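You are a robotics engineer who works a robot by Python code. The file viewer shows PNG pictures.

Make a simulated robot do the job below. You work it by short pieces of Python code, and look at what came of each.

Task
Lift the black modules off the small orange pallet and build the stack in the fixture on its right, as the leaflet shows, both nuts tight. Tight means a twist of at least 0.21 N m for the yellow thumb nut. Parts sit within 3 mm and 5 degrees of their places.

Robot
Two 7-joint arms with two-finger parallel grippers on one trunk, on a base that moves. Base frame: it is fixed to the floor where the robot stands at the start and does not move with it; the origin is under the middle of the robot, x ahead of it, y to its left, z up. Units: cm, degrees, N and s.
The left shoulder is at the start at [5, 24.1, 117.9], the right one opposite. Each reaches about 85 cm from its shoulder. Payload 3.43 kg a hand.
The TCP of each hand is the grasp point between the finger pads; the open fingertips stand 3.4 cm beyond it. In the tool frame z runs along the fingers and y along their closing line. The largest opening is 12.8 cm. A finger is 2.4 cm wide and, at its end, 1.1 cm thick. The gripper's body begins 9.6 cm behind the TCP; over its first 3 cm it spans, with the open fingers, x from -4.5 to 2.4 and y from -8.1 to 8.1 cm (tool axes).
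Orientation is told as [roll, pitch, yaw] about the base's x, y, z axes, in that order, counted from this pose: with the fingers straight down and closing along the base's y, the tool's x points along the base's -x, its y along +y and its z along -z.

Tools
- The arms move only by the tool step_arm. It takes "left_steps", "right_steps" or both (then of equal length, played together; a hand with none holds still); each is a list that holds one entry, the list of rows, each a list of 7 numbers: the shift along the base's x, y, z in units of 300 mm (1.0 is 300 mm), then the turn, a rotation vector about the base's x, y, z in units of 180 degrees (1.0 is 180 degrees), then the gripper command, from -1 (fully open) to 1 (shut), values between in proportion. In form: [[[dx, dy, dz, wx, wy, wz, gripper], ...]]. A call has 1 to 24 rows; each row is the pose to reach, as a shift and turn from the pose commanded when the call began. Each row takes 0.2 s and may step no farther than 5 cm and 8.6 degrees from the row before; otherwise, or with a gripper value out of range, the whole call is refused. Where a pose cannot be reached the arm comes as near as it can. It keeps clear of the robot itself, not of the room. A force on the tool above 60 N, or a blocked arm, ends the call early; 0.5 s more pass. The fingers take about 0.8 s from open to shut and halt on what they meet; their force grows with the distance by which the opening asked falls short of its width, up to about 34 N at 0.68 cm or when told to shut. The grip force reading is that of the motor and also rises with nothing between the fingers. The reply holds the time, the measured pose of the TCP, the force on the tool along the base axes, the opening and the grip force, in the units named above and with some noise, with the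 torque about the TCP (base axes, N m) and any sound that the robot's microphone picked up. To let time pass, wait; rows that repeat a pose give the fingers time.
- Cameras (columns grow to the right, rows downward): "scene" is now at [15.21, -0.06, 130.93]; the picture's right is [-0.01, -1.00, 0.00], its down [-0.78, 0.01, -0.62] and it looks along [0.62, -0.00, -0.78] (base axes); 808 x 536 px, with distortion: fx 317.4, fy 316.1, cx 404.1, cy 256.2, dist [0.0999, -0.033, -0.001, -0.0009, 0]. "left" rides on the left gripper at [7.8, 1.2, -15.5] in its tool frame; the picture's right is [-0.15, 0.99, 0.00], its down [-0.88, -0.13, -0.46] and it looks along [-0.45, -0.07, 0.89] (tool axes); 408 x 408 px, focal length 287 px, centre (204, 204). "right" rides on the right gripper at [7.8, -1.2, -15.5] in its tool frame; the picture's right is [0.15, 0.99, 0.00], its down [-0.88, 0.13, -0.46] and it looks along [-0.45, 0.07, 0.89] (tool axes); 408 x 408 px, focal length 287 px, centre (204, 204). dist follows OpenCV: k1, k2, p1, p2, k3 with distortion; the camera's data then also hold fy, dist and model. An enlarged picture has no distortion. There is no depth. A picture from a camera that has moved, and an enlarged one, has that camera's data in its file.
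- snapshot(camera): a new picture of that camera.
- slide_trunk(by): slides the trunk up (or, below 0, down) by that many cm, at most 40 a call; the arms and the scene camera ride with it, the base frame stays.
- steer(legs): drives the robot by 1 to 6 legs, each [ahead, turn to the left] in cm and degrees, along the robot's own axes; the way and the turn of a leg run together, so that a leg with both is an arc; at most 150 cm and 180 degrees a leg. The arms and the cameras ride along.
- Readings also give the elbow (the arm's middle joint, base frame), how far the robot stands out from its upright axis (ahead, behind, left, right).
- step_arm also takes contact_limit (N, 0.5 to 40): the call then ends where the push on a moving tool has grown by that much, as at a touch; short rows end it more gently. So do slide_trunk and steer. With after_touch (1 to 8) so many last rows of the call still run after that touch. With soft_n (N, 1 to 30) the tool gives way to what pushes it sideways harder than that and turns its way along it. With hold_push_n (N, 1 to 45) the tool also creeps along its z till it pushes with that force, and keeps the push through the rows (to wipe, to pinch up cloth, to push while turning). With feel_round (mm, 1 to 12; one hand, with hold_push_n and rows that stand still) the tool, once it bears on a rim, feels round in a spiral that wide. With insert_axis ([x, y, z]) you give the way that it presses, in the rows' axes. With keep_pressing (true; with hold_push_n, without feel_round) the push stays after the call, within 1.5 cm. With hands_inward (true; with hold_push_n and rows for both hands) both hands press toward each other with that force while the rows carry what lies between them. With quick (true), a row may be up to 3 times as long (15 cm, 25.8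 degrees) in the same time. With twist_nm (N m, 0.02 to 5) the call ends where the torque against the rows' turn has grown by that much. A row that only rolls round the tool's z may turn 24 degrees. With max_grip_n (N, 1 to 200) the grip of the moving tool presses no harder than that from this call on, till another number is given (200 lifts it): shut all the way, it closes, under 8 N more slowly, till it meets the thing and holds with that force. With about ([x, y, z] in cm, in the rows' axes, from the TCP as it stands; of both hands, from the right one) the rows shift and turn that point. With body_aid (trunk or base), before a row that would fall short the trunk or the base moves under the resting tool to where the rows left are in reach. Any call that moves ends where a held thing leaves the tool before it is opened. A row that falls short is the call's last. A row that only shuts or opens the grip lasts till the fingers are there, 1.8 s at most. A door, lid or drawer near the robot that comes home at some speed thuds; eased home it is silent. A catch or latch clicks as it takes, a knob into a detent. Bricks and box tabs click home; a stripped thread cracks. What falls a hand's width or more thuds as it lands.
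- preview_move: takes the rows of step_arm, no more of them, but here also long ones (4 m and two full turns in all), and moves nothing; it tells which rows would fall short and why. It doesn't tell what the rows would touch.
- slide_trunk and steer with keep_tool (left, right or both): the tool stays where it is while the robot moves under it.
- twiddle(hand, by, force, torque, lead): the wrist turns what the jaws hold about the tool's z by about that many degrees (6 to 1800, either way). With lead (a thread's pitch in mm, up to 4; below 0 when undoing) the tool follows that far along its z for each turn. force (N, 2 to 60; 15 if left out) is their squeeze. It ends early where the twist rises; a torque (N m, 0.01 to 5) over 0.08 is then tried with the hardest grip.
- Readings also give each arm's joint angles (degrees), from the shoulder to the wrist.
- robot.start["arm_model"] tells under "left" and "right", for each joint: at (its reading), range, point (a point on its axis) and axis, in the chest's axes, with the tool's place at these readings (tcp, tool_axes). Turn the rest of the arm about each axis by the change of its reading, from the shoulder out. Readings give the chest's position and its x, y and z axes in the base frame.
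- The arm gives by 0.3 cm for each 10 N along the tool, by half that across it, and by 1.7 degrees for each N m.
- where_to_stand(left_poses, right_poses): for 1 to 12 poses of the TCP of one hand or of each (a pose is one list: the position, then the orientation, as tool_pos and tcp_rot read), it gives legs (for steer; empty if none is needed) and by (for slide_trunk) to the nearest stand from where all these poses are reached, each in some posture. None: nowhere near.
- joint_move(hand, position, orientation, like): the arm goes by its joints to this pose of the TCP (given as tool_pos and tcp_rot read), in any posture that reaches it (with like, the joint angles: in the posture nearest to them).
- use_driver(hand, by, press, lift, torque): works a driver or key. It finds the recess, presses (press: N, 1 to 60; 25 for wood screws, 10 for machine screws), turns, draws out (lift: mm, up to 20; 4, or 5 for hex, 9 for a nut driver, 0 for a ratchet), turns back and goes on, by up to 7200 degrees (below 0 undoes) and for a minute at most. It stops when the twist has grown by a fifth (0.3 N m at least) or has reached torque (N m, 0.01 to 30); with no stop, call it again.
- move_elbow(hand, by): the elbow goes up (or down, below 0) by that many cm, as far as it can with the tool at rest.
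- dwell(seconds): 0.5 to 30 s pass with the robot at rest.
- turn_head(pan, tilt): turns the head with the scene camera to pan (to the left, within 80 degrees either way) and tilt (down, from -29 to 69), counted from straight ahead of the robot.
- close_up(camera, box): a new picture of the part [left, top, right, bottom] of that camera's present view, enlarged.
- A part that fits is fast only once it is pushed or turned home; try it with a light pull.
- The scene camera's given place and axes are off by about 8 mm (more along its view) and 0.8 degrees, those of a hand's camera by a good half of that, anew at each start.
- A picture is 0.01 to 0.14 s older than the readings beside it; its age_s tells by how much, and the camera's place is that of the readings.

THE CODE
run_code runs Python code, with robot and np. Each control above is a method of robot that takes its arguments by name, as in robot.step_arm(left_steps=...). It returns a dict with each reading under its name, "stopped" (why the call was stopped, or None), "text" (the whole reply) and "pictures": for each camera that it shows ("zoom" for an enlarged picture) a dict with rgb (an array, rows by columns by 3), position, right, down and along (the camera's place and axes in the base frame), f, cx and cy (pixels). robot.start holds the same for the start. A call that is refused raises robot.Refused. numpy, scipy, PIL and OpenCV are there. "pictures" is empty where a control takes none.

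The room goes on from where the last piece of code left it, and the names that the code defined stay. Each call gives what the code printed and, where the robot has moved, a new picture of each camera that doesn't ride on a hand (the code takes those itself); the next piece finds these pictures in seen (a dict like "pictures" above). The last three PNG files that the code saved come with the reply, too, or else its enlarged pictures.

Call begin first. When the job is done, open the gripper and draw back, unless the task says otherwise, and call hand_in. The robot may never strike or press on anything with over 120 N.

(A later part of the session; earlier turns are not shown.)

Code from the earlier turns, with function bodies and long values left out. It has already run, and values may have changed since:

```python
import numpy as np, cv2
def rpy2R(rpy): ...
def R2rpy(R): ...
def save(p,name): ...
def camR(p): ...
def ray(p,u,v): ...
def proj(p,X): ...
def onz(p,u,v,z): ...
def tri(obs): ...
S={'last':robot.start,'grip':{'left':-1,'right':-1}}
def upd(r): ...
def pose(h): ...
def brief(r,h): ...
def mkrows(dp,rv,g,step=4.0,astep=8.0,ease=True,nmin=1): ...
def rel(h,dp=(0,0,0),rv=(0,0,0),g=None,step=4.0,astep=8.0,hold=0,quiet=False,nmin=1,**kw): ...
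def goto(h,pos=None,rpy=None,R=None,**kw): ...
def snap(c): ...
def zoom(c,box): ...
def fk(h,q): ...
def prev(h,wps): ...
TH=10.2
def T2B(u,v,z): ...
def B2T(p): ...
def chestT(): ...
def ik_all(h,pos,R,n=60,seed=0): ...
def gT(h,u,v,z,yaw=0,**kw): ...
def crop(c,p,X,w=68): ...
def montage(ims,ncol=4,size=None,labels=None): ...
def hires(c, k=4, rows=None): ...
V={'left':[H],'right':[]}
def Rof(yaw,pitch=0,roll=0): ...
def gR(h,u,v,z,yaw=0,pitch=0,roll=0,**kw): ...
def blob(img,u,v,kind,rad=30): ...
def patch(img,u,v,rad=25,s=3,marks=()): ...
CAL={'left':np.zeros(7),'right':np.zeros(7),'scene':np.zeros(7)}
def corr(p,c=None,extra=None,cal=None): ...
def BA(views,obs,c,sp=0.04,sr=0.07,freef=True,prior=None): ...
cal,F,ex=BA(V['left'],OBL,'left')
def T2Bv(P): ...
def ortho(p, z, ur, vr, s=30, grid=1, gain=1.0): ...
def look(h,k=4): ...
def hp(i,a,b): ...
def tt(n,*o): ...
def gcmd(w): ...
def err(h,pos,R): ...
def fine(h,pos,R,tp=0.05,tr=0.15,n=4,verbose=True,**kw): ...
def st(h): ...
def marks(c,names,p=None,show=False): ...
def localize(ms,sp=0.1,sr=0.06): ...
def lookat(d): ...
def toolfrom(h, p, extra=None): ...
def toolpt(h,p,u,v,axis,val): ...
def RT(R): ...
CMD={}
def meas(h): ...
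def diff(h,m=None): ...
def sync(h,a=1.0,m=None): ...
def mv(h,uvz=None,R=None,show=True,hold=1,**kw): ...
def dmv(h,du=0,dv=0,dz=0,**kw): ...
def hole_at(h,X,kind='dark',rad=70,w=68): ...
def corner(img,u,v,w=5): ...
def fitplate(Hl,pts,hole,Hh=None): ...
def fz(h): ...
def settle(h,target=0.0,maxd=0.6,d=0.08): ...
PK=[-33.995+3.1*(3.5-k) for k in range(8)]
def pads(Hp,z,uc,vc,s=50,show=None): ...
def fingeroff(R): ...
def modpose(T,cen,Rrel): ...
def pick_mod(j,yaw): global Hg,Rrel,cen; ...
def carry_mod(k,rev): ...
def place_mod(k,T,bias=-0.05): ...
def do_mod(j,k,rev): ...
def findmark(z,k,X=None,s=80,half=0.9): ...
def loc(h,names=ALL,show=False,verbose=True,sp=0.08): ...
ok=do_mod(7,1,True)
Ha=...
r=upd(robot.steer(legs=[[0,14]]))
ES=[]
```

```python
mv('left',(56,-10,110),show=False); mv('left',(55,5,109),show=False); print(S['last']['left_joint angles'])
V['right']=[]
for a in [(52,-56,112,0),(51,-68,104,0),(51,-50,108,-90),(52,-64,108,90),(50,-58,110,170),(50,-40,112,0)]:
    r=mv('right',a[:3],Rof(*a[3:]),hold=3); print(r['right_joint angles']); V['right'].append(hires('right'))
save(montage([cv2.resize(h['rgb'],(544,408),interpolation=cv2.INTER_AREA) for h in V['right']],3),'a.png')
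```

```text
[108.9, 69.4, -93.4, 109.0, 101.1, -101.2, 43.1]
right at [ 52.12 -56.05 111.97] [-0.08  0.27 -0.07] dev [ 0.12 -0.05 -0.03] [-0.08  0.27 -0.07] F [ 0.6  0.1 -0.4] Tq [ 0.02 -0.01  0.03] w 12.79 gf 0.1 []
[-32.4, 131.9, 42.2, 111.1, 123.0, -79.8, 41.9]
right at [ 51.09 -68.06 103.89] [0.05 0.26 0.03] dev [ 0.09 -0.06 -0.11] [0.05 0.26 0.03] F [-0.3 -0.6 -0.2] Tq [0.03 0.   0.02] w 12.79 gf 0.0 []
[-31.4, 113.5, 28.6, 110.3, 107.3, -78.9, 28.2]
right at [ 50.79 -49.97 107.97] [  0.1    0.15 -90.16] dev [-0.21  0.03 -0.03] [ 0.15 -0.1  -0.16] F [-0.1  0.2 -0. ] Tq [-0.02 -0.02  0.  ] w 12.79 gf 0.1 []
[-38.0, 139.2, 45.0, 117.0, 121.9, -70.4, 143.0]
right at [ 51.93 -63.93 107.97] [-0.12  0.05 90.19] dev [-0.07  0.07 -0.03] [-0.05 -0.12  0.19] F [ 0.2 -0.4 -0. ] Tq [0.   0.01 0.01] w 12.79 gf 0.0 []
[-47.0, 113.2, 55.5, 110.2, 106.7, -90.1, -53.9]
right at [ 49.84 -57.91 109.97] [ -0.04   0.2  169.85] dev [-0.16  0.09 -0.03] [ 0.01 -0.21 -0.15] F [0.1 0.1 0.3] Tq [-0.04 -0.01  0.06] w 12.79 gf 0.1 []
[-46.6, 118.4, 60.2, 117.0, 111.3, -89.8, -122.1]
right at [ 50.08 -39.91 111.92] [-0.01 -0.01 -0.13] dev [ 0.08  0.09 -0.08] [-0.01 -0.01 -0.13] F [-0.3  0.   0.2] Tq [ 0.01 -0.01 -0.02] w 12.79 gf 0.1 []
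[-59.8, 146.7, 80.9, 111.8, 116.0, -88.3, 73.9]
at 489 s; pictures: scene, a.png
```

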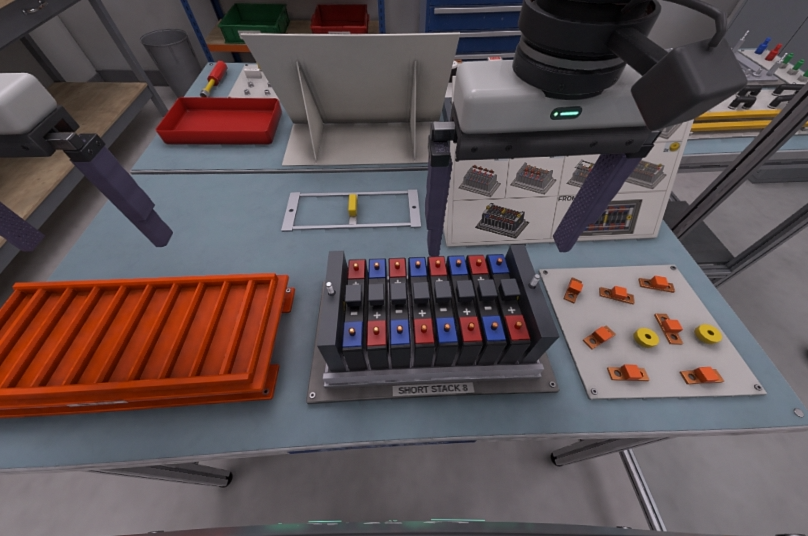

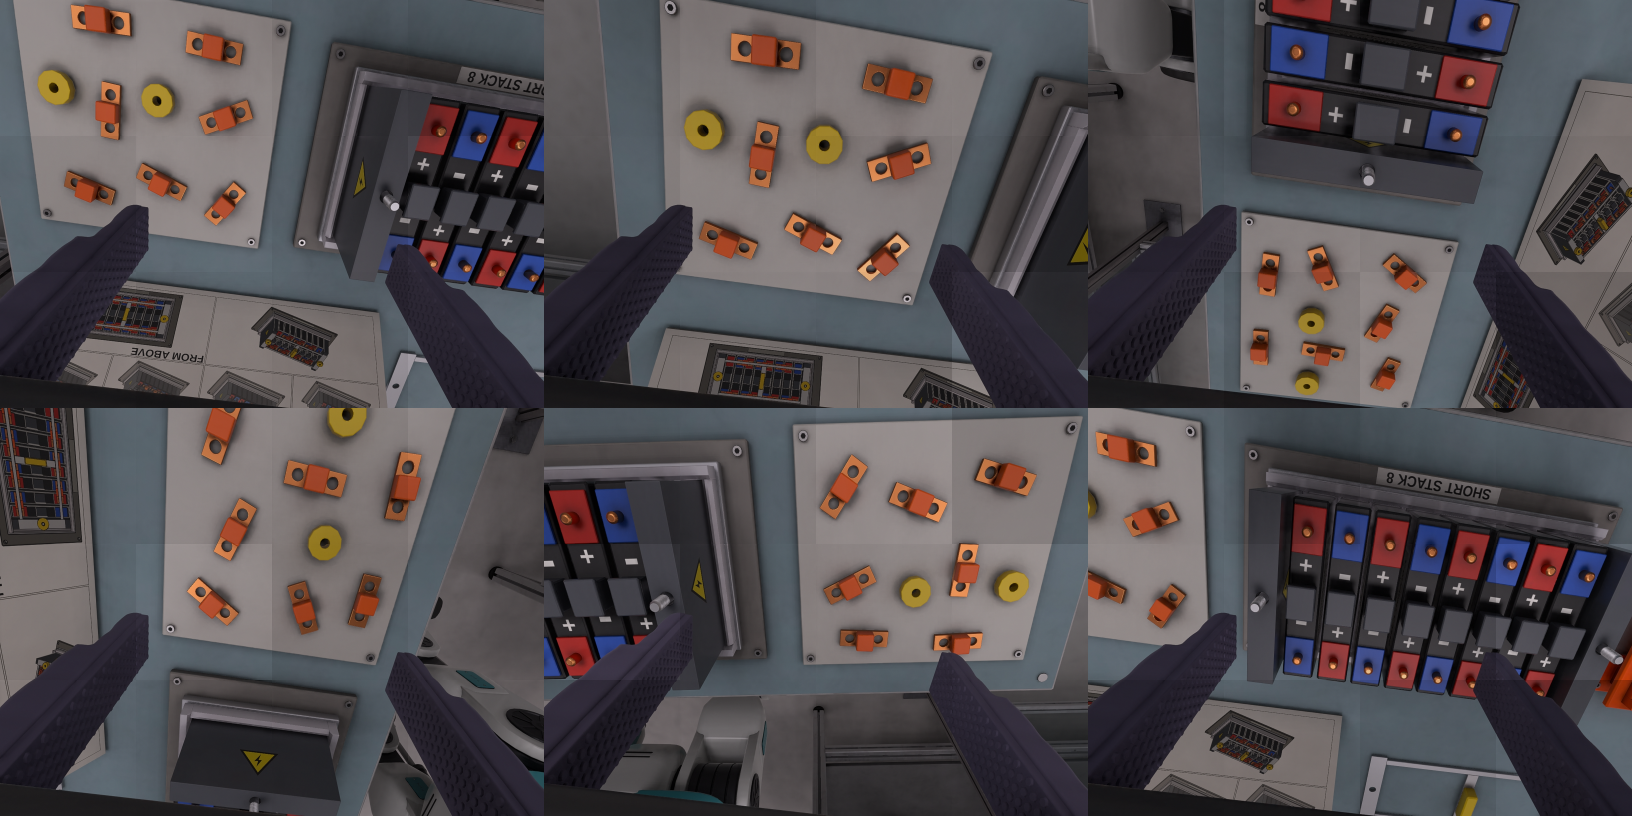

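```python
picks={0:(0,0,dict(mNL=(280,31),fNR=(341,54),mFL=(251,242),fFR=(302,243),mFR=(47,213),rodR=(394,206))),
1:(544,0,dict(mNR=(670,7),mNL=(979,63),fNR=(1047,91),mFL=(907,299))),
2:(1088,0,dict(mNL=(1249,222),mFL=(1449,249),mNR=(1246,388),rodR=(1368,180))),
3:(0,408,dict(mFL=(170,629),mNL=(370,658),fFR=(177,681),fNR=(349,705))),
4:(544,408,dict(fFR=(737,451),mFL=(803,435),mFR=(1072,428),fNR=(758,653),mNL=(810,658),mNR=(1018,654),rodR=(655,606))),
5:(1088,408,dict(mNL=(1190,431),fNR=(1253,454),fNL=(1613,516),rodR=(1255,608),rodL=(1618,659)))}
OBR=[];ims=[];lab=[]
for i,(ox,oy,d) in picks.items():
    for k,(a,b) in d.items():
        u,v=(a-ox+.5)*3-.5,(b-oy+.5)*3-.5
        x,y,n=blob(V['right'][i]['rgb'],u,v,'flat' if k[:3]=='rod' else 'dark')
        OBR.append((i,k,x,y)); ims.append(patch(V['right'][i]['rgb'],u,v,marks=[(x,y)])); lab.append(f'{len(OBR)-1} {i}{k} {n}')
save(montage(ims,10,labels=lab),'a.png')
cal,F2,exr=BA(V['right'],OBR,'right',sp=0.06,sr=0.06,prior={k:F[k] for k in F})
for k,X in F2.items(): print(k,B2T(X),B2T(X-F[k]) if k in F else '')
```

```text
cal [-0.11 -0.52  0.21 -0.42  0.13 -0.44  0.14] sd [0.04 0.04 0.09 0.04 0.05 0.06 0.23] rms px 0.11461891309875119 cost 66.53231762453511
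[[-0.02 -0.12 -0.02 -0.06  0.02  0.04]
 [-0.01 -0.13 -0.02 -0.08 -0.02 -0.01]
 [ 0.13 -0.21  0.05 -0.14 -0.02  0.01]
 [ 0.01 -0.16 -0.01 -0.11  0.02 -0.03]
 [-0.03 -0.26 -0.02 -0.18 -0.01  0.02]
 [-0.01 -0.14  0.01 -0.07 -0.01 -0.02]]
fFR [ 60.54 -51.51  86.08] [0.01 0.14 0.01]
fNL [ 41.27 -16.34  86.08] [0.01 0.   0.  ]
fNR [ 41.31 -51.53  86.08] [ 0.03  0.12 -0.01]
mFL [ 61.55 -57.32  85.67] [0.01 0.16 0.02]
mFR [ 61.59 -80.6   85.65] 
mNL [ 40.31 -57.34  85.67] [0.03 0.16 0.05]
mNR [ 40.34 -80.6   85.68] 
rodL [ 50.87 -20.28 100.6 ] [-0.02 -0.   -0.01]
rodR [ 50.93 -47.59 100.55] [ 0.01  0.13 -0.06]
at 489 s; pictures: a.png
```

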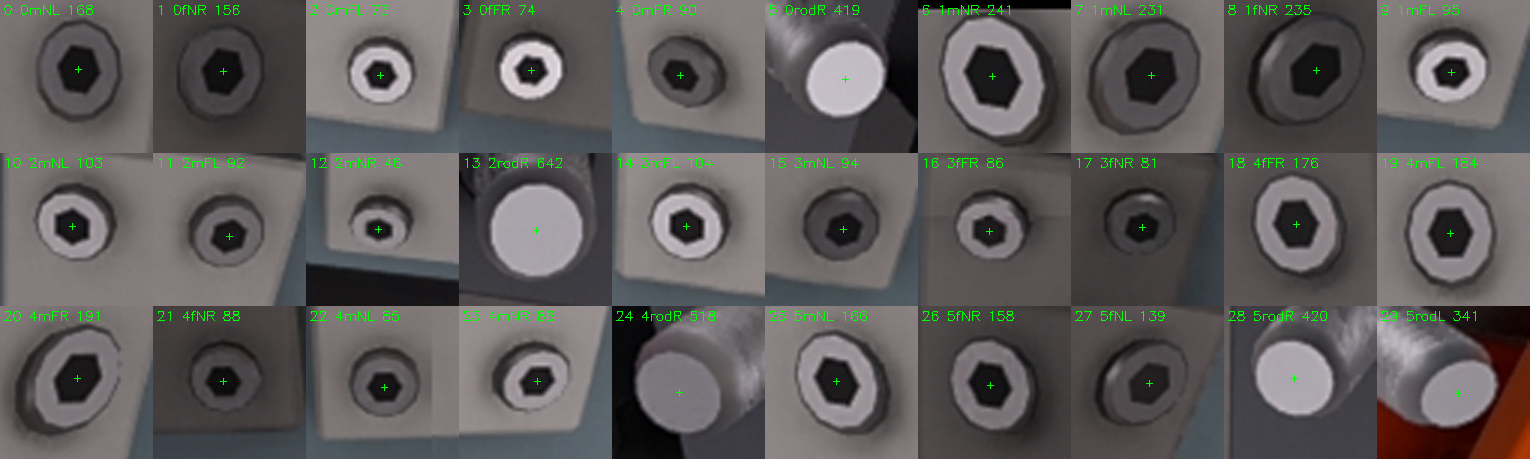

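```python
FL=dict(F); CAL['right']=cal
for k in ('mFR','mNR'): F[k]=F2[k]
ALLR=('fNR','fFR','fNL','fFL','mNL','mFL','mNR','mFR','rodL','rodR','pNR','pFR')
for a in [(50,-56,108,0,15,0),(52,-58,106,0,-10,-14),(50,-66,100,0,0,0),(50,-50,110,0,0,12)]:
    r=mv('right',a[:3],Rof(*a[3:]),hold=3); V['right'].append(hires('right')); i=len(V['right'])-1
    z=corr(V['right'][i],'right')
    for k in ALLR:
        u,v=proj(z,F[k])
        if not(25<u<1607 and 25<v<1200): continue
        q=findmark(z,k,F2.get(k,F[k])+[0,0.1,0])
        if q is None: continue
        P,A,ratio=q
        if ratio>0.92 and ((0.11<A<0.145) if k[:3]!='rod' else (0.22<A<0.285)): OBR.append((i,k,*proj(z,P)))
from collections import Counter
cnt=Counter(o[1] for o in OBR); print(cnt)
cal,F2,exr=BA(V['right'],[o for o in OBR if cnt[o[1]]>1],'right',sp=0.06,sr=0.06)
for k,X in F2.items(): print(k,B2T(X),B2T(X-FL[k]) if k in FL else '')
for a in [(56.1,-24.7,101),(45.7,-27.8,101),(50.9,-20.3,106)]:
    for yaw in (0,90,-90): print(a,yaw,prev('right',[(T2B(*a),[0,0,TH+yaw])])[:250])
```

```text
right at [ 50.06 -56.03 107.97] [-0.05 15.13  0.01] dev [ 0.06 -0.03 -0.03] [-0.05  0.13  0.03] F [ 0.1 -0.4  0. ] Tq [ 0.   -0.04  0.02] w 12.79 gf 0.0 []
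right at [ 52.09 -57.94 105.96] [-14.19  -9.92   0.18] dev [ 0.09  0.06 -0.04] [-0.18  0.08  0.14] F [ 0.5  0.1 -0.5] Tq [-0.   -0.07  0.04] w 12.79 gf 0.1 []
right at [ 50.06 -66.    99.88] [-0.07  0.06 -0.24] dev [ 0.06 -0.   -0.12] [-0.07  0.06 -0.24] F [-0.4 -0.3 -0.8] Tq [-0.01  0.01 -0.01] w 12.79 gf 0.0 []
right at [ 49.93 -50.01 110.04] [11.82 -0.11  0.07] dev [-0.07 -0.01  0.04] [-0.18 -0.11  0.07] F [0.2 0.  0.2] Tq [ 0.03 -0.02  0.02] w 12.79 gf 0.0 []
Counter({'mNL': 9, 'mFL': 9, 'fNR': 8, 'fFR': 6, 'rodR': 6, 'mNR': 5, 'mFR': 3, 'fNL': 1, 'rodL': 1})
cal [-0.03 -0.52  0.22 -0.46  0.12 -0.35  0.05] sd [0.04 0.08 0.13 0.04 0.07 0.11 0.15] rms px 0.08931824023371765 cost 9.810926359606894
[[-0.03  0.01 -0.02  0.03  0.    0.04]
 [-0.01  0.01 -0.01 -0.01  0.01 -0.03]
 [ 0.06  0.01  0.05 -0.05 -0.    0.01]
 [ 0.05  0.03 -0.02  0.01 -0.02 -0.06]
 [-0.03 -0.01 -0.    0.   -0.02  0.  ]
 [ 0.01  0.01  0.01 -0.01 -0.01  0.  ]
 [-0.04 -0.   -0.07  0.01  0.04 -0.03]
 [-0.    0.    0.01  0.02 -0.04  0.01]
 [-0.05 -0.03 -0.   -0.01  0.01  0.05]
 [ 0.05 -0.03  0.06 -0.01  0.02  0.03]]
fFR [ 60.61 -51.24  86.09] [0.07 0.41 0.03]
fNR [ 41.36 -51.22  86.1 ] [0.08 0.42 0.01]
mFL [ 61.61 -57.06  85.68] [0.06 0.42 0.04]
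mFR [ 61.6  -80.34  85.63] 
mNL [ 40.35 -57.03  85.69] [0.07 0.47 0.07]
mNR [ 40.33 -80.32  85.65] 
rodR [ 50.98 -47.32 100.56] [ 0.06  0.39 -0.05]
(56.1, -24.7, 101) 0 right hand would fall short: row 1 (row 1: joint 1, 2 at its end (1 is at the shoulder); short by 14.9 cm and 7.0 degrees; another posture of the arm reaches the last pose; with body_aid the robot looks for a place from which the rows are in reach)
(56.1, -24.7, 101) 90 right hand would fall short: row 1 (row 1: joint 1, 2 at its end (1 is at the shoulder); short by 15.2 cm and 49.0 degrees; another posture of the arm reaches the last pose; with body_aid the robot looks for a place from which the rows are in reach)
(56.1, -24.7, 101) -90 right hand would fall short: row 1 (row 1: joint 1, 2 at its end (1 is at the shoulder); short by 14.5 cm and 47.0 degrees; another posture of the arm reaches the last pose; with body_aid the robot looks for a place from which the rows are in reach)
(45.7, -27.8, 101) 0 right hand would fall short: row 1 (row 1: joint 1, 2 at its end (1 is at the shoulder); short by 10.5 cm and 5.0 degrees; another posture of the arm reaches the last pose; with body_aid the robot looks for a place from which the rows are in reach)
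(45.7, -27.8, 101) 90 right hand would fall short: row 1 (row 1: joint 1, 2 at its end (1 is at the shoulder); short by 10.7 cm and 39.0 degrees; another posture of the arm reaches the last pose; with body_aid the robot looks for a place from which the rows are in reach)
(45.7, -27.8, 101) -90 right hand would fall short: row 1 (row 1: joint 1, 2 at its end (1 is at the shoulder); short by 10.3 cm and 38.0 degrees; another posture of the arm reaches the last pose; with body_aid the robot looks for a place from which the rows are in reach)
(50.9, -20.3, 106) 0 right hand would fall short: row 1 (row 1: joint 1, 2 at its end (1 is at the shoulder); short by 17.0 cm and 7.0 degrees; another posture of the arm reaches the last pose; with body_aid the robot looks for a place from which the rows are in reach)
(50.9, -20.3, 106) 90 right hand would fall short: row 1 (row 1: joint 1, 2 at its end (1 is at the shoulder); short by 17.3 cm and 51.0 degrees; another posture of the arm reaches the last pose; with body_aid the robot looks for a place from which the rows are in reach)
(50.9, -20.3, 106) -90 right hand would fall short: row 1 (row 1: joint 1, 2 at its end (1 is at the shoulder); short by 16.6 cm and 49.0 degrees; another posture of the arm reaches the last pose; with body_aid the robot looks for a place from which the rows are in reach)
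at 495 s; pictures: scene, 1873_zoom.png, 1874_zoom.png, 1875_zoom.png
```

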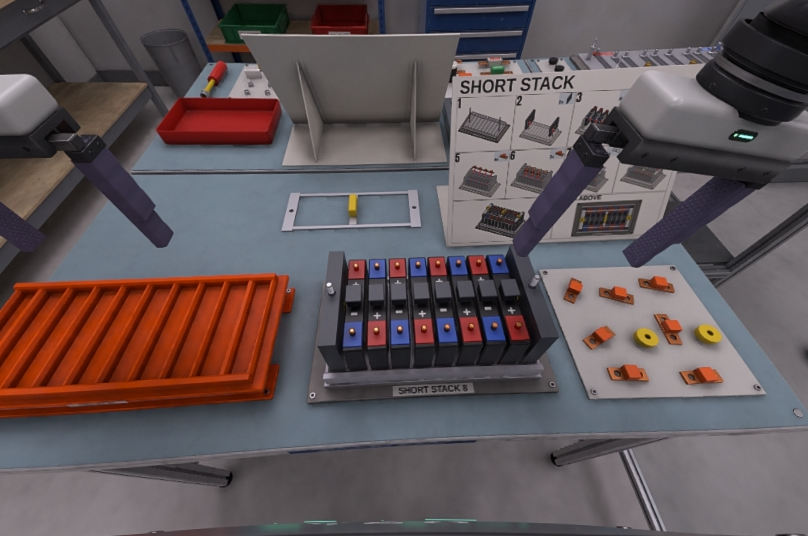

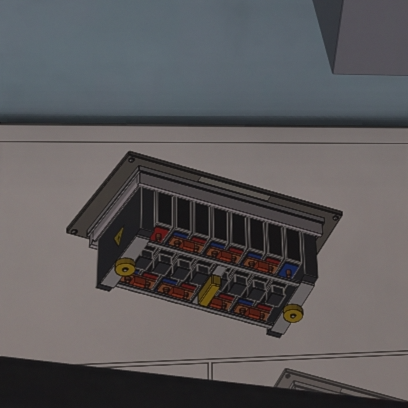

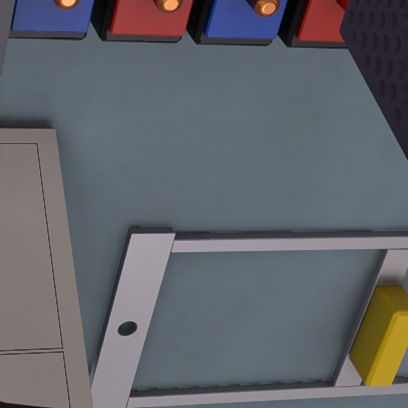

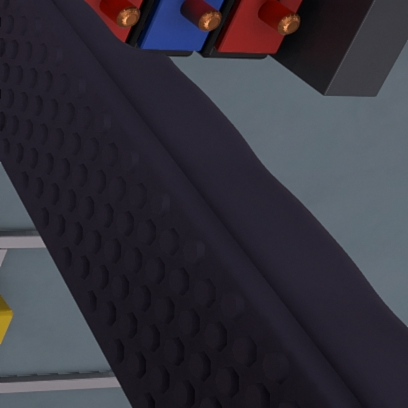

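```python
CAL['right']=cal; OFFR=T2B(0.07,0.42,0.02)
for k in ('mFR','mNR'): F[k]=F2[k]-OFFR
def fixp(c,p):
    p=dict(p)
    if c=='right': p['position']=np.array(p['position'])-OFFR
    return p
def snap(c): return fixp(c,robot.snapshot(camera=c)['pictures'][c])
def zoom(c,box): return fixp(c,robot.close_up(camera=c,box=[int(b) for b in box])['pictures']['zoom'])
RV=[corr(fixp('right',v),'right',e) for v,e in zip(V['right'],exr)]
CMD['right']=(CMD['right'][0]-OFFR,CMD['right'][1])
mv('right',(47,-62,111),Rof(0)); print(S['last']['right_joint angles'])
P=pose('right')[0]
try:
    r=upd(robot.joint_move(hand='right',position=[float(x) for x in P],orientation=[0,0,TH],like=[95,85,-78,120,103,-105,45])); print(r['right_joint angles'],r['stopped'],r['right_tool_pos'])
except robot.Refused as ex_: print('refused',ex_)
CMD['right']=meas('right'); print(B2T(CMD['right'][0]),RT(CMD['right'][1]))
```

```text
right at [ 47.05 -61.94 110.99] [ 0.12  0.14 -0.08] dev [ 0.05  0.06 -0.01] [ 0.12  0.14 -0.08] F [-0.5 -0.3 -0.1] Tq [ 0.01 -0.01  0.01] w 12.79 gf 0.1 []
[-33.0, 111.3, 49.7, 119.9, 112.9, -93.3, 42.6]
[104.1, 72.6, -80.9, 120.2, 105.4, -107.2, 47.7] None [57.25, -52.47, 111.11]
[ 47.07 -61.89 110.99] [-0.1  -0.03  0.17]
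at 502 s; pictures: scene
```

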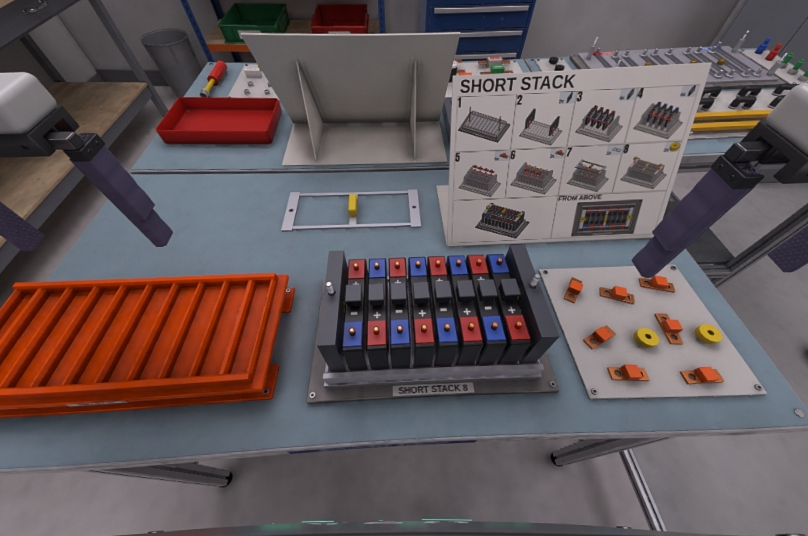

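```python
for a in [(56.1,-24.7,101),(45.7,-27.8,101),(50.9,-20.3,106),(44,-74,89.5),(59,-76,89.5),(50,-78,89.5)]:
    for yaw in (0,90,-90): print(a,yaw,prev('right',[(T2B(a[0],a[1],107),[0,0,TH+yaw]),(T2B(*a),[0,0,TH+yaw])])[:150])
save(np.hstack([ortho(RV[i],85.7,(39,63),(-82,-56),s=31) for i in (1,3)]),'a.png')
save(np.hstack([ortho(RV[i],87.3,(39,63),(-82,-56),s=31) for i in (1,3)]),'b.png')
```

```text
(56.1, -24.7, 101) 0 every row is in reach
(56.1, -24.7, 101) 90 every row is in reach
(56.1, -24.7, 101) -90 every row is in reach
(45.7, -27.8, 101) 0 every row is in reach
(45.7, -27.8, 101) 90 every row is in reach
(45.7, -27.8, 101) -90 every row is in reach
(50.9, -20.3, 106) 0 every row is in reach
(50.9, -20.3, 106) 90 every row is in reach
(50.9, -20.3, 106) -90 every row is in reach
(44, -74, 89.5) 0 every row is in reach
(44, -74, 89.5) 90 every row is in reach
(44, -74, 89.5) -90 every row is in reach
(59, -76, 89.5) 0 every row is in reach
(59, -76, 89.5) 90 every row is in reach
(59, -76, 89.5) -90 every row is in reach
(50, -78, 89.5) 0 every row is in reach
(50, -78, 89.5) 90 every row is in reach
(50, -78, 89.5) -90 every row is in reach
at 502 s; pictures: scene, a.png, b.png
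```

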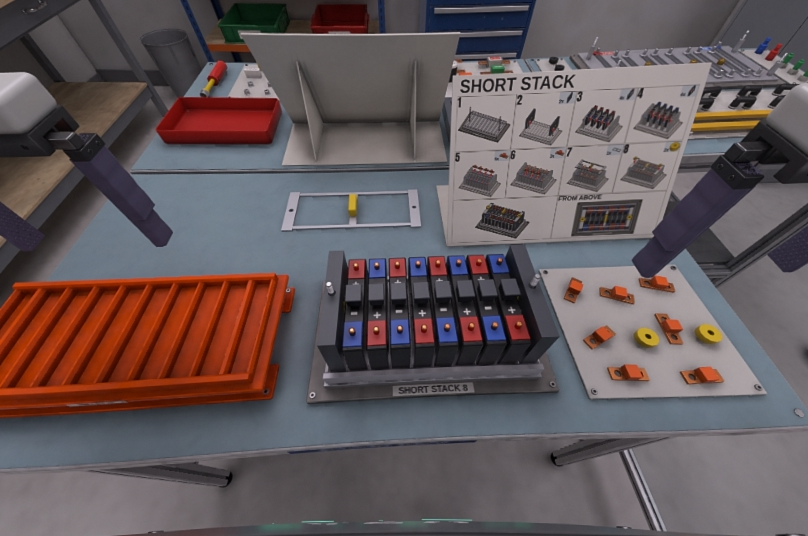

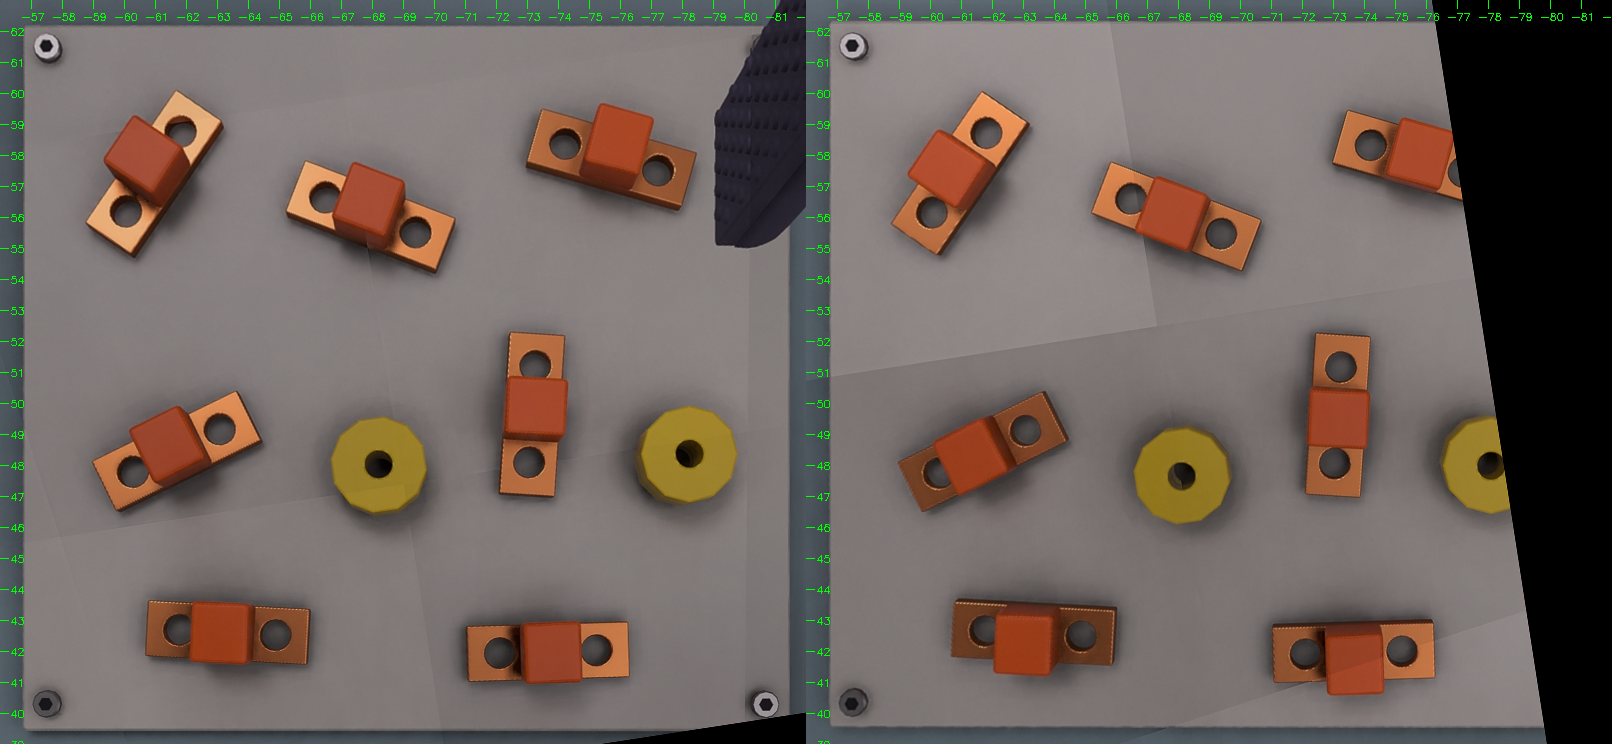

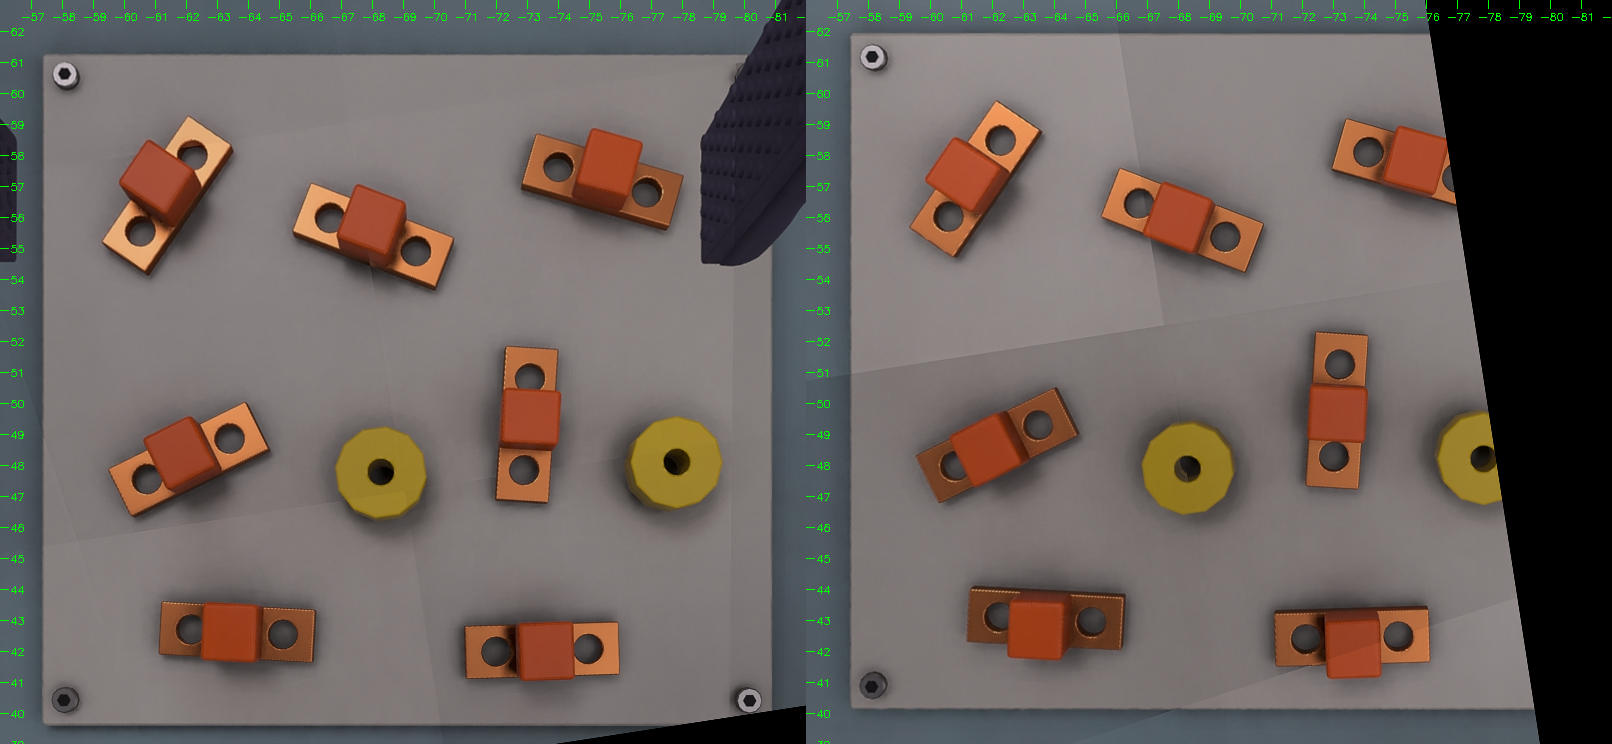

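```python
def findstud(p,u,v,z=97.4,s=80,half=0.8,ret=False):
    im=ortho(p,z,(u-half,u+half),(v-half,v+half),s=s,grid=0); a=cv2.GaussianBlur(im,(0,0),1.5).astype(float)+1
    m=((a[...,1]/a[...,2]>1.25)&(a[...,0]/a[...,2]>1.5)&(a[...,1]/a[...,0]>0.42)&(a[...,0]>45)).astype(np.uint8)
    m=cv2.morphologyEx(m,cv2.MORPH_CLOSE,np.ones((5,5),np.uint8)); cs,_=cv2.findContours(m,cv2.RETR_EXTERNAL,cv2.CHAIN_APPROX_NONE)
    if not cs: return None
    c=cv2.convexHull(max(cs,key=cv2.contourArea)); M=cv2.moments(c)
    if M['m00']<50: return None
    A=M['m00']/s/s; ev=np.linalg.eigvalsh([[M['mu20'],M['mu11']],[M['mu11'],M['mu02']]])
    o=np.array([u+half-(M['m01']/M['m00']+.5)/s,v+half-(M['m10']/M['m00']+.5)/s,z]),A,np.sqrt(ev[0]/ev[1])
    if ret: cv2.drawContours(im,[c],-1,(0,255,0),1); return o,im
    return o
SV=[Ha]
mv('right',(51,-52,107),Rof(90),g=gcmd(2.8),show=False)
for a in [(50.9,-44,107),(50.9,-33,107)]:
    r=mv('right',a,hold=3); print(r['right_joint angles']); T,e=loc('right',ALLR); SV.append(corr(hires('right'),'right',e))
save(SV[-1],'b.png')
ims=[]
for k in range(8):
    for u in (45.72,56.15):
        row=[]
        for p in SV:
            q=findstud(p,u,PK[k],ret=True)
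            if q is None: row.append(None); ims.append(np.zeros((128,128,3),np.uint8)); continue
            o,im=q; ims.append(cv2.resize(im,(128,128))); row.append(f'{o[0][0]:.2f} {o[0][1]-PK[k]:.2f} A{o[1]:.2f} r{o[2]:.2f}')
        print(k,row)
save(montage(ims,12),'a.png')
```

```text
right at [ 50.72 -43.75 107.07] [ 0.19  0.26 89.69] dev [-0.18  0.25  0.07] [-0.26  0.19 -0.31] F [0.1 0.6 0.1] Tq [-0.02 -0.03 -0.01] w 2.77 gf 0.1 []
[97.6, 40.4, -82.8, 115.6, 100.6, -98.6, -15.6]
loc ['fNR', 'fFR', 'mNL', 'rodR'] res 1.29 e [-0.02 -0.02  0.  ] [-0.19 -0.05  0.02] tool [ 50.71 -43.82 107.04] [ 0.17  0.45 89.72]
right at [ 50.59 -32.88 106.99] [ 0.22  0.06 90.06] dev [-0.31  0.12 -0.01] [-0.06  0.22  0.06] F [ 0.3  0.6 -0.1] Tq [ 0.    0.   -0.03] w 2.77 gf 0.1 []
[99.2, 20.4, -84.0, 106.0, 101.0, -96.5, -5.7]
loc ['rodL'] res 0.04 e [-0.01  0.05  0.05] [0.02 0.01 0.  ] tool [ 50.58 -32.83 107.04] [ 0.23  0.04 90.06]
0 ['45.74 -0.02 A0.39 r0.96', None, None]
0 ['56.14 -0.00 A0.44 r0.95', None, '56.48 -0.13 A0.01 r0.23']
1 ['45.74 -0.02 A0.43 r0.97', '45.79 -0.21 A0.32 r0.70', None]
1 ['56.12 -0.02 A0.38 r0.96', None, '56.12 -0.06 A0.41 r0.94']
2 ['45.74 0.02 A0.38 r0.95', '45.77 -0.06 A0.44 r0.83', '45.47 -0.17 A0.01 r0.22']
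2 ['56.14 -0.00 A0.42 r0.97', None, '56.13 -0.03 A0.42 r0.96']
3 ['45.73 -0.04 A0.46 r0.95', None, '45.71 -0.04 A0.43 r0.96']
3 ['56.11 -0.03 A0.38 r0.98', None, '56.10 -0.07 A0.40 r0.96']
4 ['45.75 0.04 A0.38 r0.95', None, '45.73 0.03 A0.40 r0.98']
4 ['56.15 0.04 A0.43 r0.96', '56.41 -0.11 A0.09 r0.43', '56.11 0.02 A0.44 r0.97']
5 ['45.74 -0.02 A0.44 r0.95', None, '45.70 -0.02 A0.45 r0.95']
5 ['56.12 0.02 A0.37 r0.98', '56.15 -0.06 A0.40 r0.95', '56.09 -0.01 A0.40 r0.98']
6 ['45.74 0.04 A0.39 r0.96', '45.77 -0.03 A0.40 r0.96', '45.71 0.05 A0.40 r0.98']
6 ['56.15 0.04 A0.43 r0.93', '56.16 -0.03 A0.43 r0.95', '56.10 0.03 A0.45 r0.98']
7 ['45.74 0.02 A0.44 r0.94', '45.76 -0.03 A0.44 r0.91', '45.69 0.04 A0.46 r0.98']
7 ['56.14 0.06 A0.38 r0.96', '56.15 -0.01 A0.39 r0.98', None]
at 507 s; pictures: scene, b.png, a.png
```

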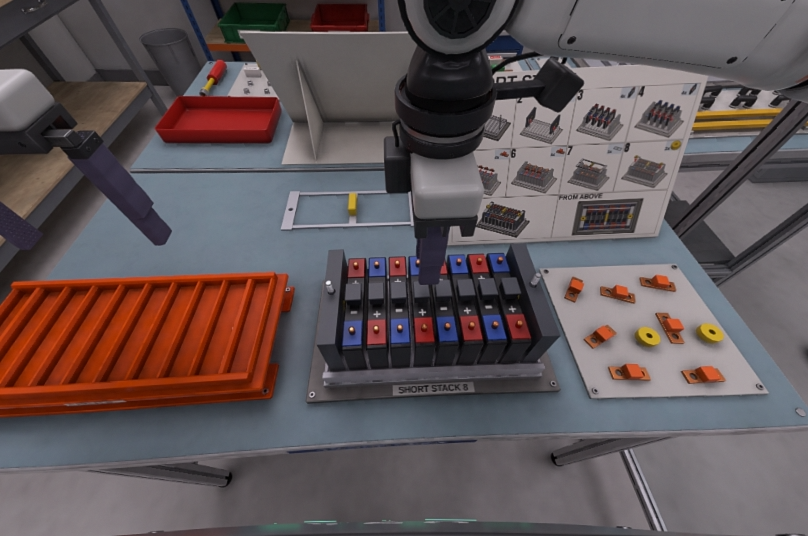

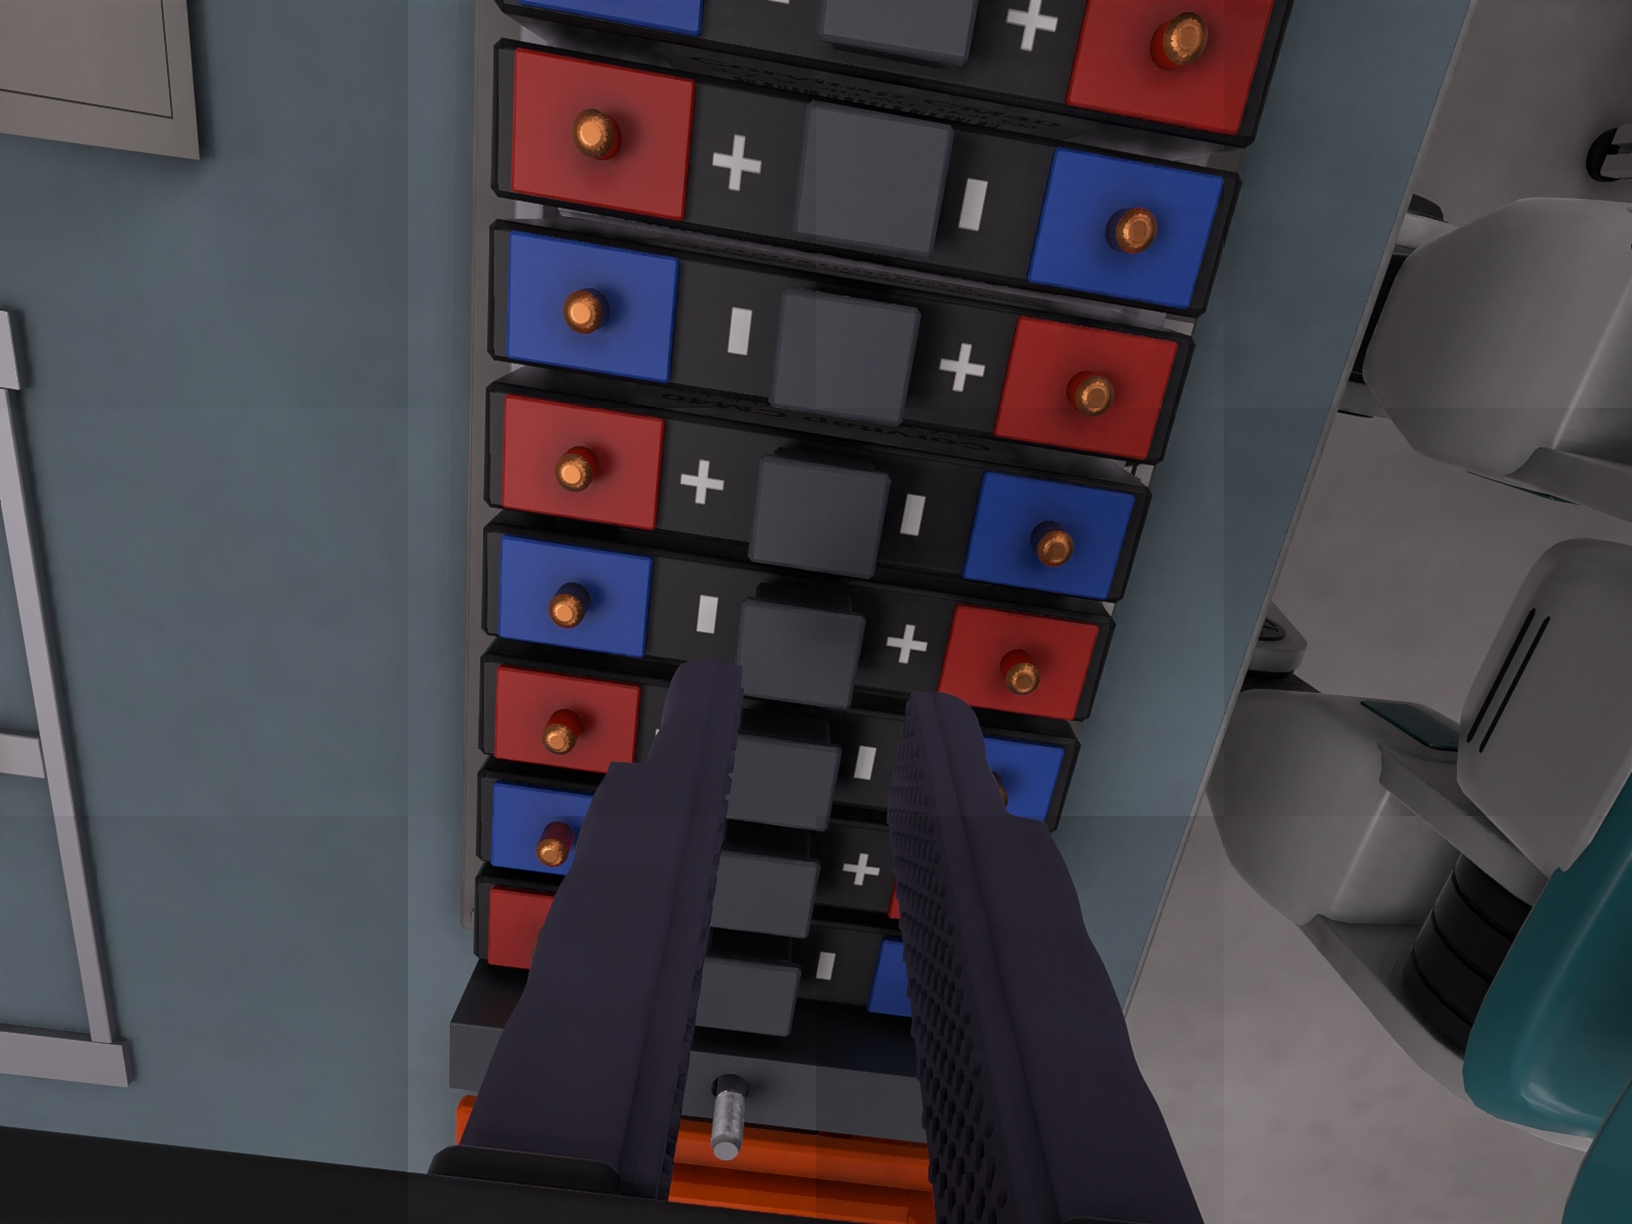

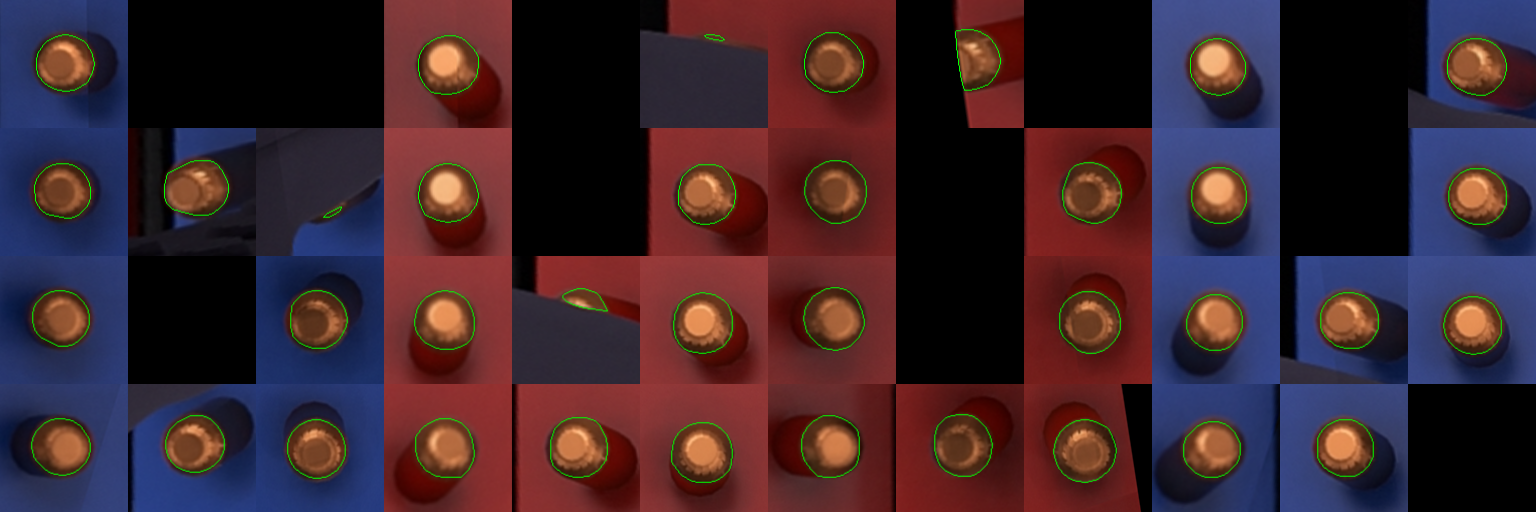

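```python
for n,(a,b) in dict(Lin=(741,668),Rin=(912,693),Rfar=(889,805),Lout=(678,668),Rout=(972,705)).items(): print(n,toolpt('right',SV[-1],a,b,2,3.4))
STUD={}
for k,d in enumerate([-0.01,-0.02,0.0,-0.04,0.03,-0.01,0.03,0.02]): STUD[(k,0)]=np.array([45.73,PK[k]+d]); STUD[(k,1)]=np.array([56.13,PK[k]+d])
LINKS={1:(57.48,-60.95,145.4),2:(56.06,-67.94,69.5),3:(57.94,-75.71,74.3),4:(48.48,-61.68,116),5:(49.65,-73.16,-3.7),6:(42.61,-63.34,87.6),7:(41.98,-73.66,91.6)}
def findhole(p,u,v,z=85.55,s=80,half=0.9):
    im=ortho(p,z,(u-half,u+half),(v-half,v+half),s=s,grid=0); a=cv2.GaussianBlur(im,(0,0),1.5).astype(float)+1
    m=(a[...,0]/a[...,2]<1.45).astype(np.uint8); m=cv2.morphologyEx(m,cv2.MORPH_OPEN,np.ones((5,5),np.uint8))
    n,l=cv2.connectedComponents(m,connectivity=4); c=l.shape[0]//2; ids=l[c-8:c+8,c-8:c+8]; mm=l==np.bincount(ids[ids>0]).argmax()
    yy,xx=np.nonzero(mm); im=im.copy(); cv2.drawContours(im,cv2.findContours(mm.astype(np.uint8),cv2.RETR_EXTERNAL,cv2.CHAIN_APPROX_NONE)[0],-1,(0,255,0),1)
    return np.array([u+half-(yy.mean()+.5)/s,v+half-(xx.mean()+.5)/s,z]),mm.sum()/s/s,im
def zat(h,uvz,w=102):
    p=corr(snap(h),h); return corr(crop(h,p,T2B(*uvz),w),h)
def pick_link(i):
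    global lk,IM
    u,v,yaw=LINKS[i]; d=np.array([np.cos(np.radians(yaw)),np.sin(np.radians(yaw))]); IM=[]
    cur=B2T(CMD['right'][0])
    if cur[1]>-56: mv('right',(cur[0],cur[1],106),show=False); mv('right',(52,-60,106),show=False,g=gcmd(2.8))
    mv('right',(u,v,99),Rof(yaw),show=False,g=gcmd(2.8)); mv('right',(u,v,92),hold=2,show=False)
    nh=np.array([u,v])-1.55*d; z=zat('right',(*nh,85.55)); P,A,im=findhole(z,*nh); IM.append(im)
    T=toolfrom('right',z); c=P[:2]+1.55*d; print('link',i,c,'A',round(A,2),'tool',B2T(T[0]),RT(T[1])); assert 0.5<A<0.9
    CMD['right']=(T[0],CMD['right'][1]); o=B2T(CMD['right'][1]@FOFF)
    mv('right',(c[0]-o[0],c[1]-o[1],91.3),show=False)
    r=dmv('right',0,0,-2.0,contact_limit=3,step=0.4,hold=2,show=False)
    if r['stopped']: return False
    mv('right',g=gcmd(1.9),hold=2,show=False); r=mv('right',g=1,hold=3)
    z=zat('right',(*nh,85.55)); T=toolfrom('right',z); P,A,im=findhole(z,*nh); IM.append(im)
    lk=T[1].T@(T2B(*P)-T[0]); print('near hole in tool',lk,round(A,2))
    dmv('right',0,0,1.5,step=0.75,show=False); dmv('right',0,0,4,step=2,hold=2)
    z2=zoom('right',[153,140,255,242]); IM.append(z2['rgb'])
    return 1.5<r['right_grip_width']<1.95
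FOFF=np.array([0.0,0.0,0])
print(pick_link(6)); save(montage(IM,3,400),'a.png')
```

```text
Lin [ 1.27 -1.48  3.4 ]
Rin [1.26 1.48 3.4 ]
Rfar [-0.92  1.48  3.4 ]
Lout [ 1.1  -2.53  3.4 ]
Rout [1.2  2.54 3.4 ]
link 6 [ 42.54 -63.38] A 0.58 tool [ 42.39 -63.39  92.11] [ 0.15  0.19 87.43]
right at [ 42.58 -63.28  89.36] [ 0.01  0.2  87.36] dev [0.04 0.1  0.06] [-0.2   0.02 -0.24] F [ 0.1 -0.1  0.1] Tq [0.02 0.01 0.  ] w 1.79 gf 27.2 []
near hole in tool [1.58 0.02 3.82] 0.57
right at [ 42.67 -63.16  94.76] [-0.05  0.2  87.42] dev [ 0.14  0.22 -0.04] [-0.2  -0.04 -0.18] F [ 0.  -0.3 -0.1] Tq [-0.01  0.01 -0.02] w 1.79 gf 27.6 []
True
at 519 s; pictures: scene, a.png
```

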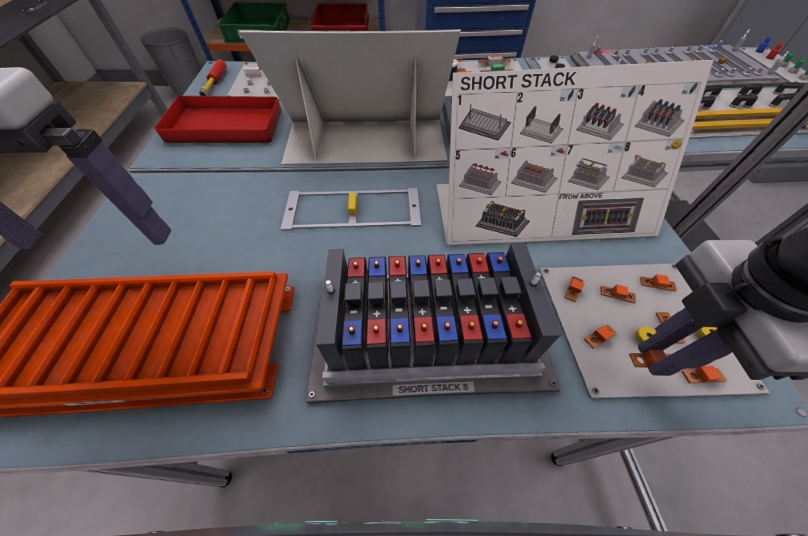

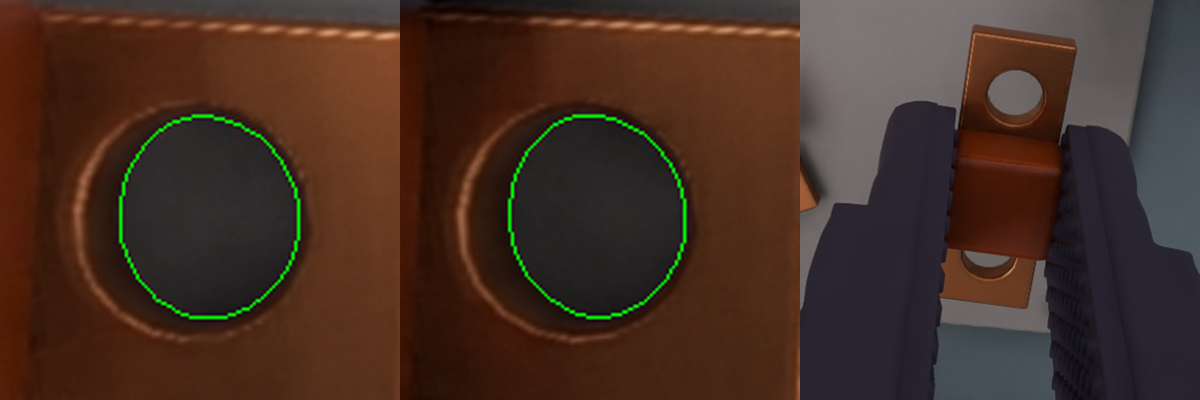

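```python
USED=set()
def loc_studs(h,target,verbose=True):
    p=corr(snap(h),h); obs=[]
    cand=sorted(STUD,key=lambda k:np.linalg.norm(STUD[k]-target))
    for k in cand:
        if k in USED or len(obs)>=5: continue
        X=T2B(*STUD[k],97.35); z=crop(h,p,X)
        if z is None: continue
        z=corr(z,h); q=findstud(z,*STUD[k],z=97.35)
        if q is None: continue
        P,A,ra=q
        if 0.35<A<0.5 and ra>0.92 and np.linalg.norm(P[:2]-STUD[k])<0.45: obs.append((k,STUD[k]-P[:2]))
    T=toolfrom(h,p)
    if obs:
        w=np.array([1/(2+np.linalg.norm(STUD[k]-target))**2 for k,_ in obs]); d=(np.array([o for _,o in obs])*w[:,None]).sum(0)/w.sum()
    else: d=np.zeros(2)
    if verbose: print('studs',[(k,o.round(2).tolist()) for k,o in obs])
    return (T[0]+T2B(d[0],d[1],0),T[1]),len(obs)
def link_err(T,c):
    P=B2T(T[0]+T[1]@(lk-[1.55,0,0])); return c-P[:2],P[2]
def hover_link(k,row):
    c=(STUD[(k,row)]+STUD[(k+1,row)])/2
    cur=B2T(CMD['right'][0])
    mv('right',(min(cur[0],54),max(cur[1],-66),106),Rof(90),show=False)
    mv('right',(c[0],c[1],106),show=False); mv('right',(c[0],c[1],102.6),hold=2,show=False)
    for it in range(3):
        T,n=loc_studs('right',c); e,zh=link_err(T,c); print('err',e,'z',zh.round(2),RT(T[1]))
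        CMD['right']=(T[0],CMD['right'][1])
        if np.abs(e).max()<0.06 and it>0: break
        dmv('right',e[0],e[1],(98.1-zh) if it==0 else 0,hold=2,show=False)
    return T,zh
T,zh=hover_link(0,1)
save(look('right')['rgb'][200:1100,400:1300],'a.png')
sc=snap('scene'); u,v=proj(sc,T2B(56,-24.7,98)); save(zoom('scene',[u-67,v-45,u+68,v+45]),'b.png')
```

```text
studs [((2, 1), [-0.02, 0.19]), ((3, 1), [-0.02, 0.18]), ((1, 0), [-0.02, 0.19]), ((2, 0), [-0.04, 0.16]), ((3, 0), [-0.01, 0.17])]
err [ 0.08 -0.18] z 98.71 [-0.13  0.18 90.05]
studs [((2, 1), [-0.05, 0.18]), ((3, 1), [-0.04, 0.17]), ((0, 0), [-0.05, 0.15]), ((1, 0), [-0.03, 0.16]), ((2, 0), [-0.04, 0.14])]
err [-0.01 -0.03] z 98.15 [-0.16  0.06 90.02]
at 524 s; pictures: scene, a.png, b.png
```

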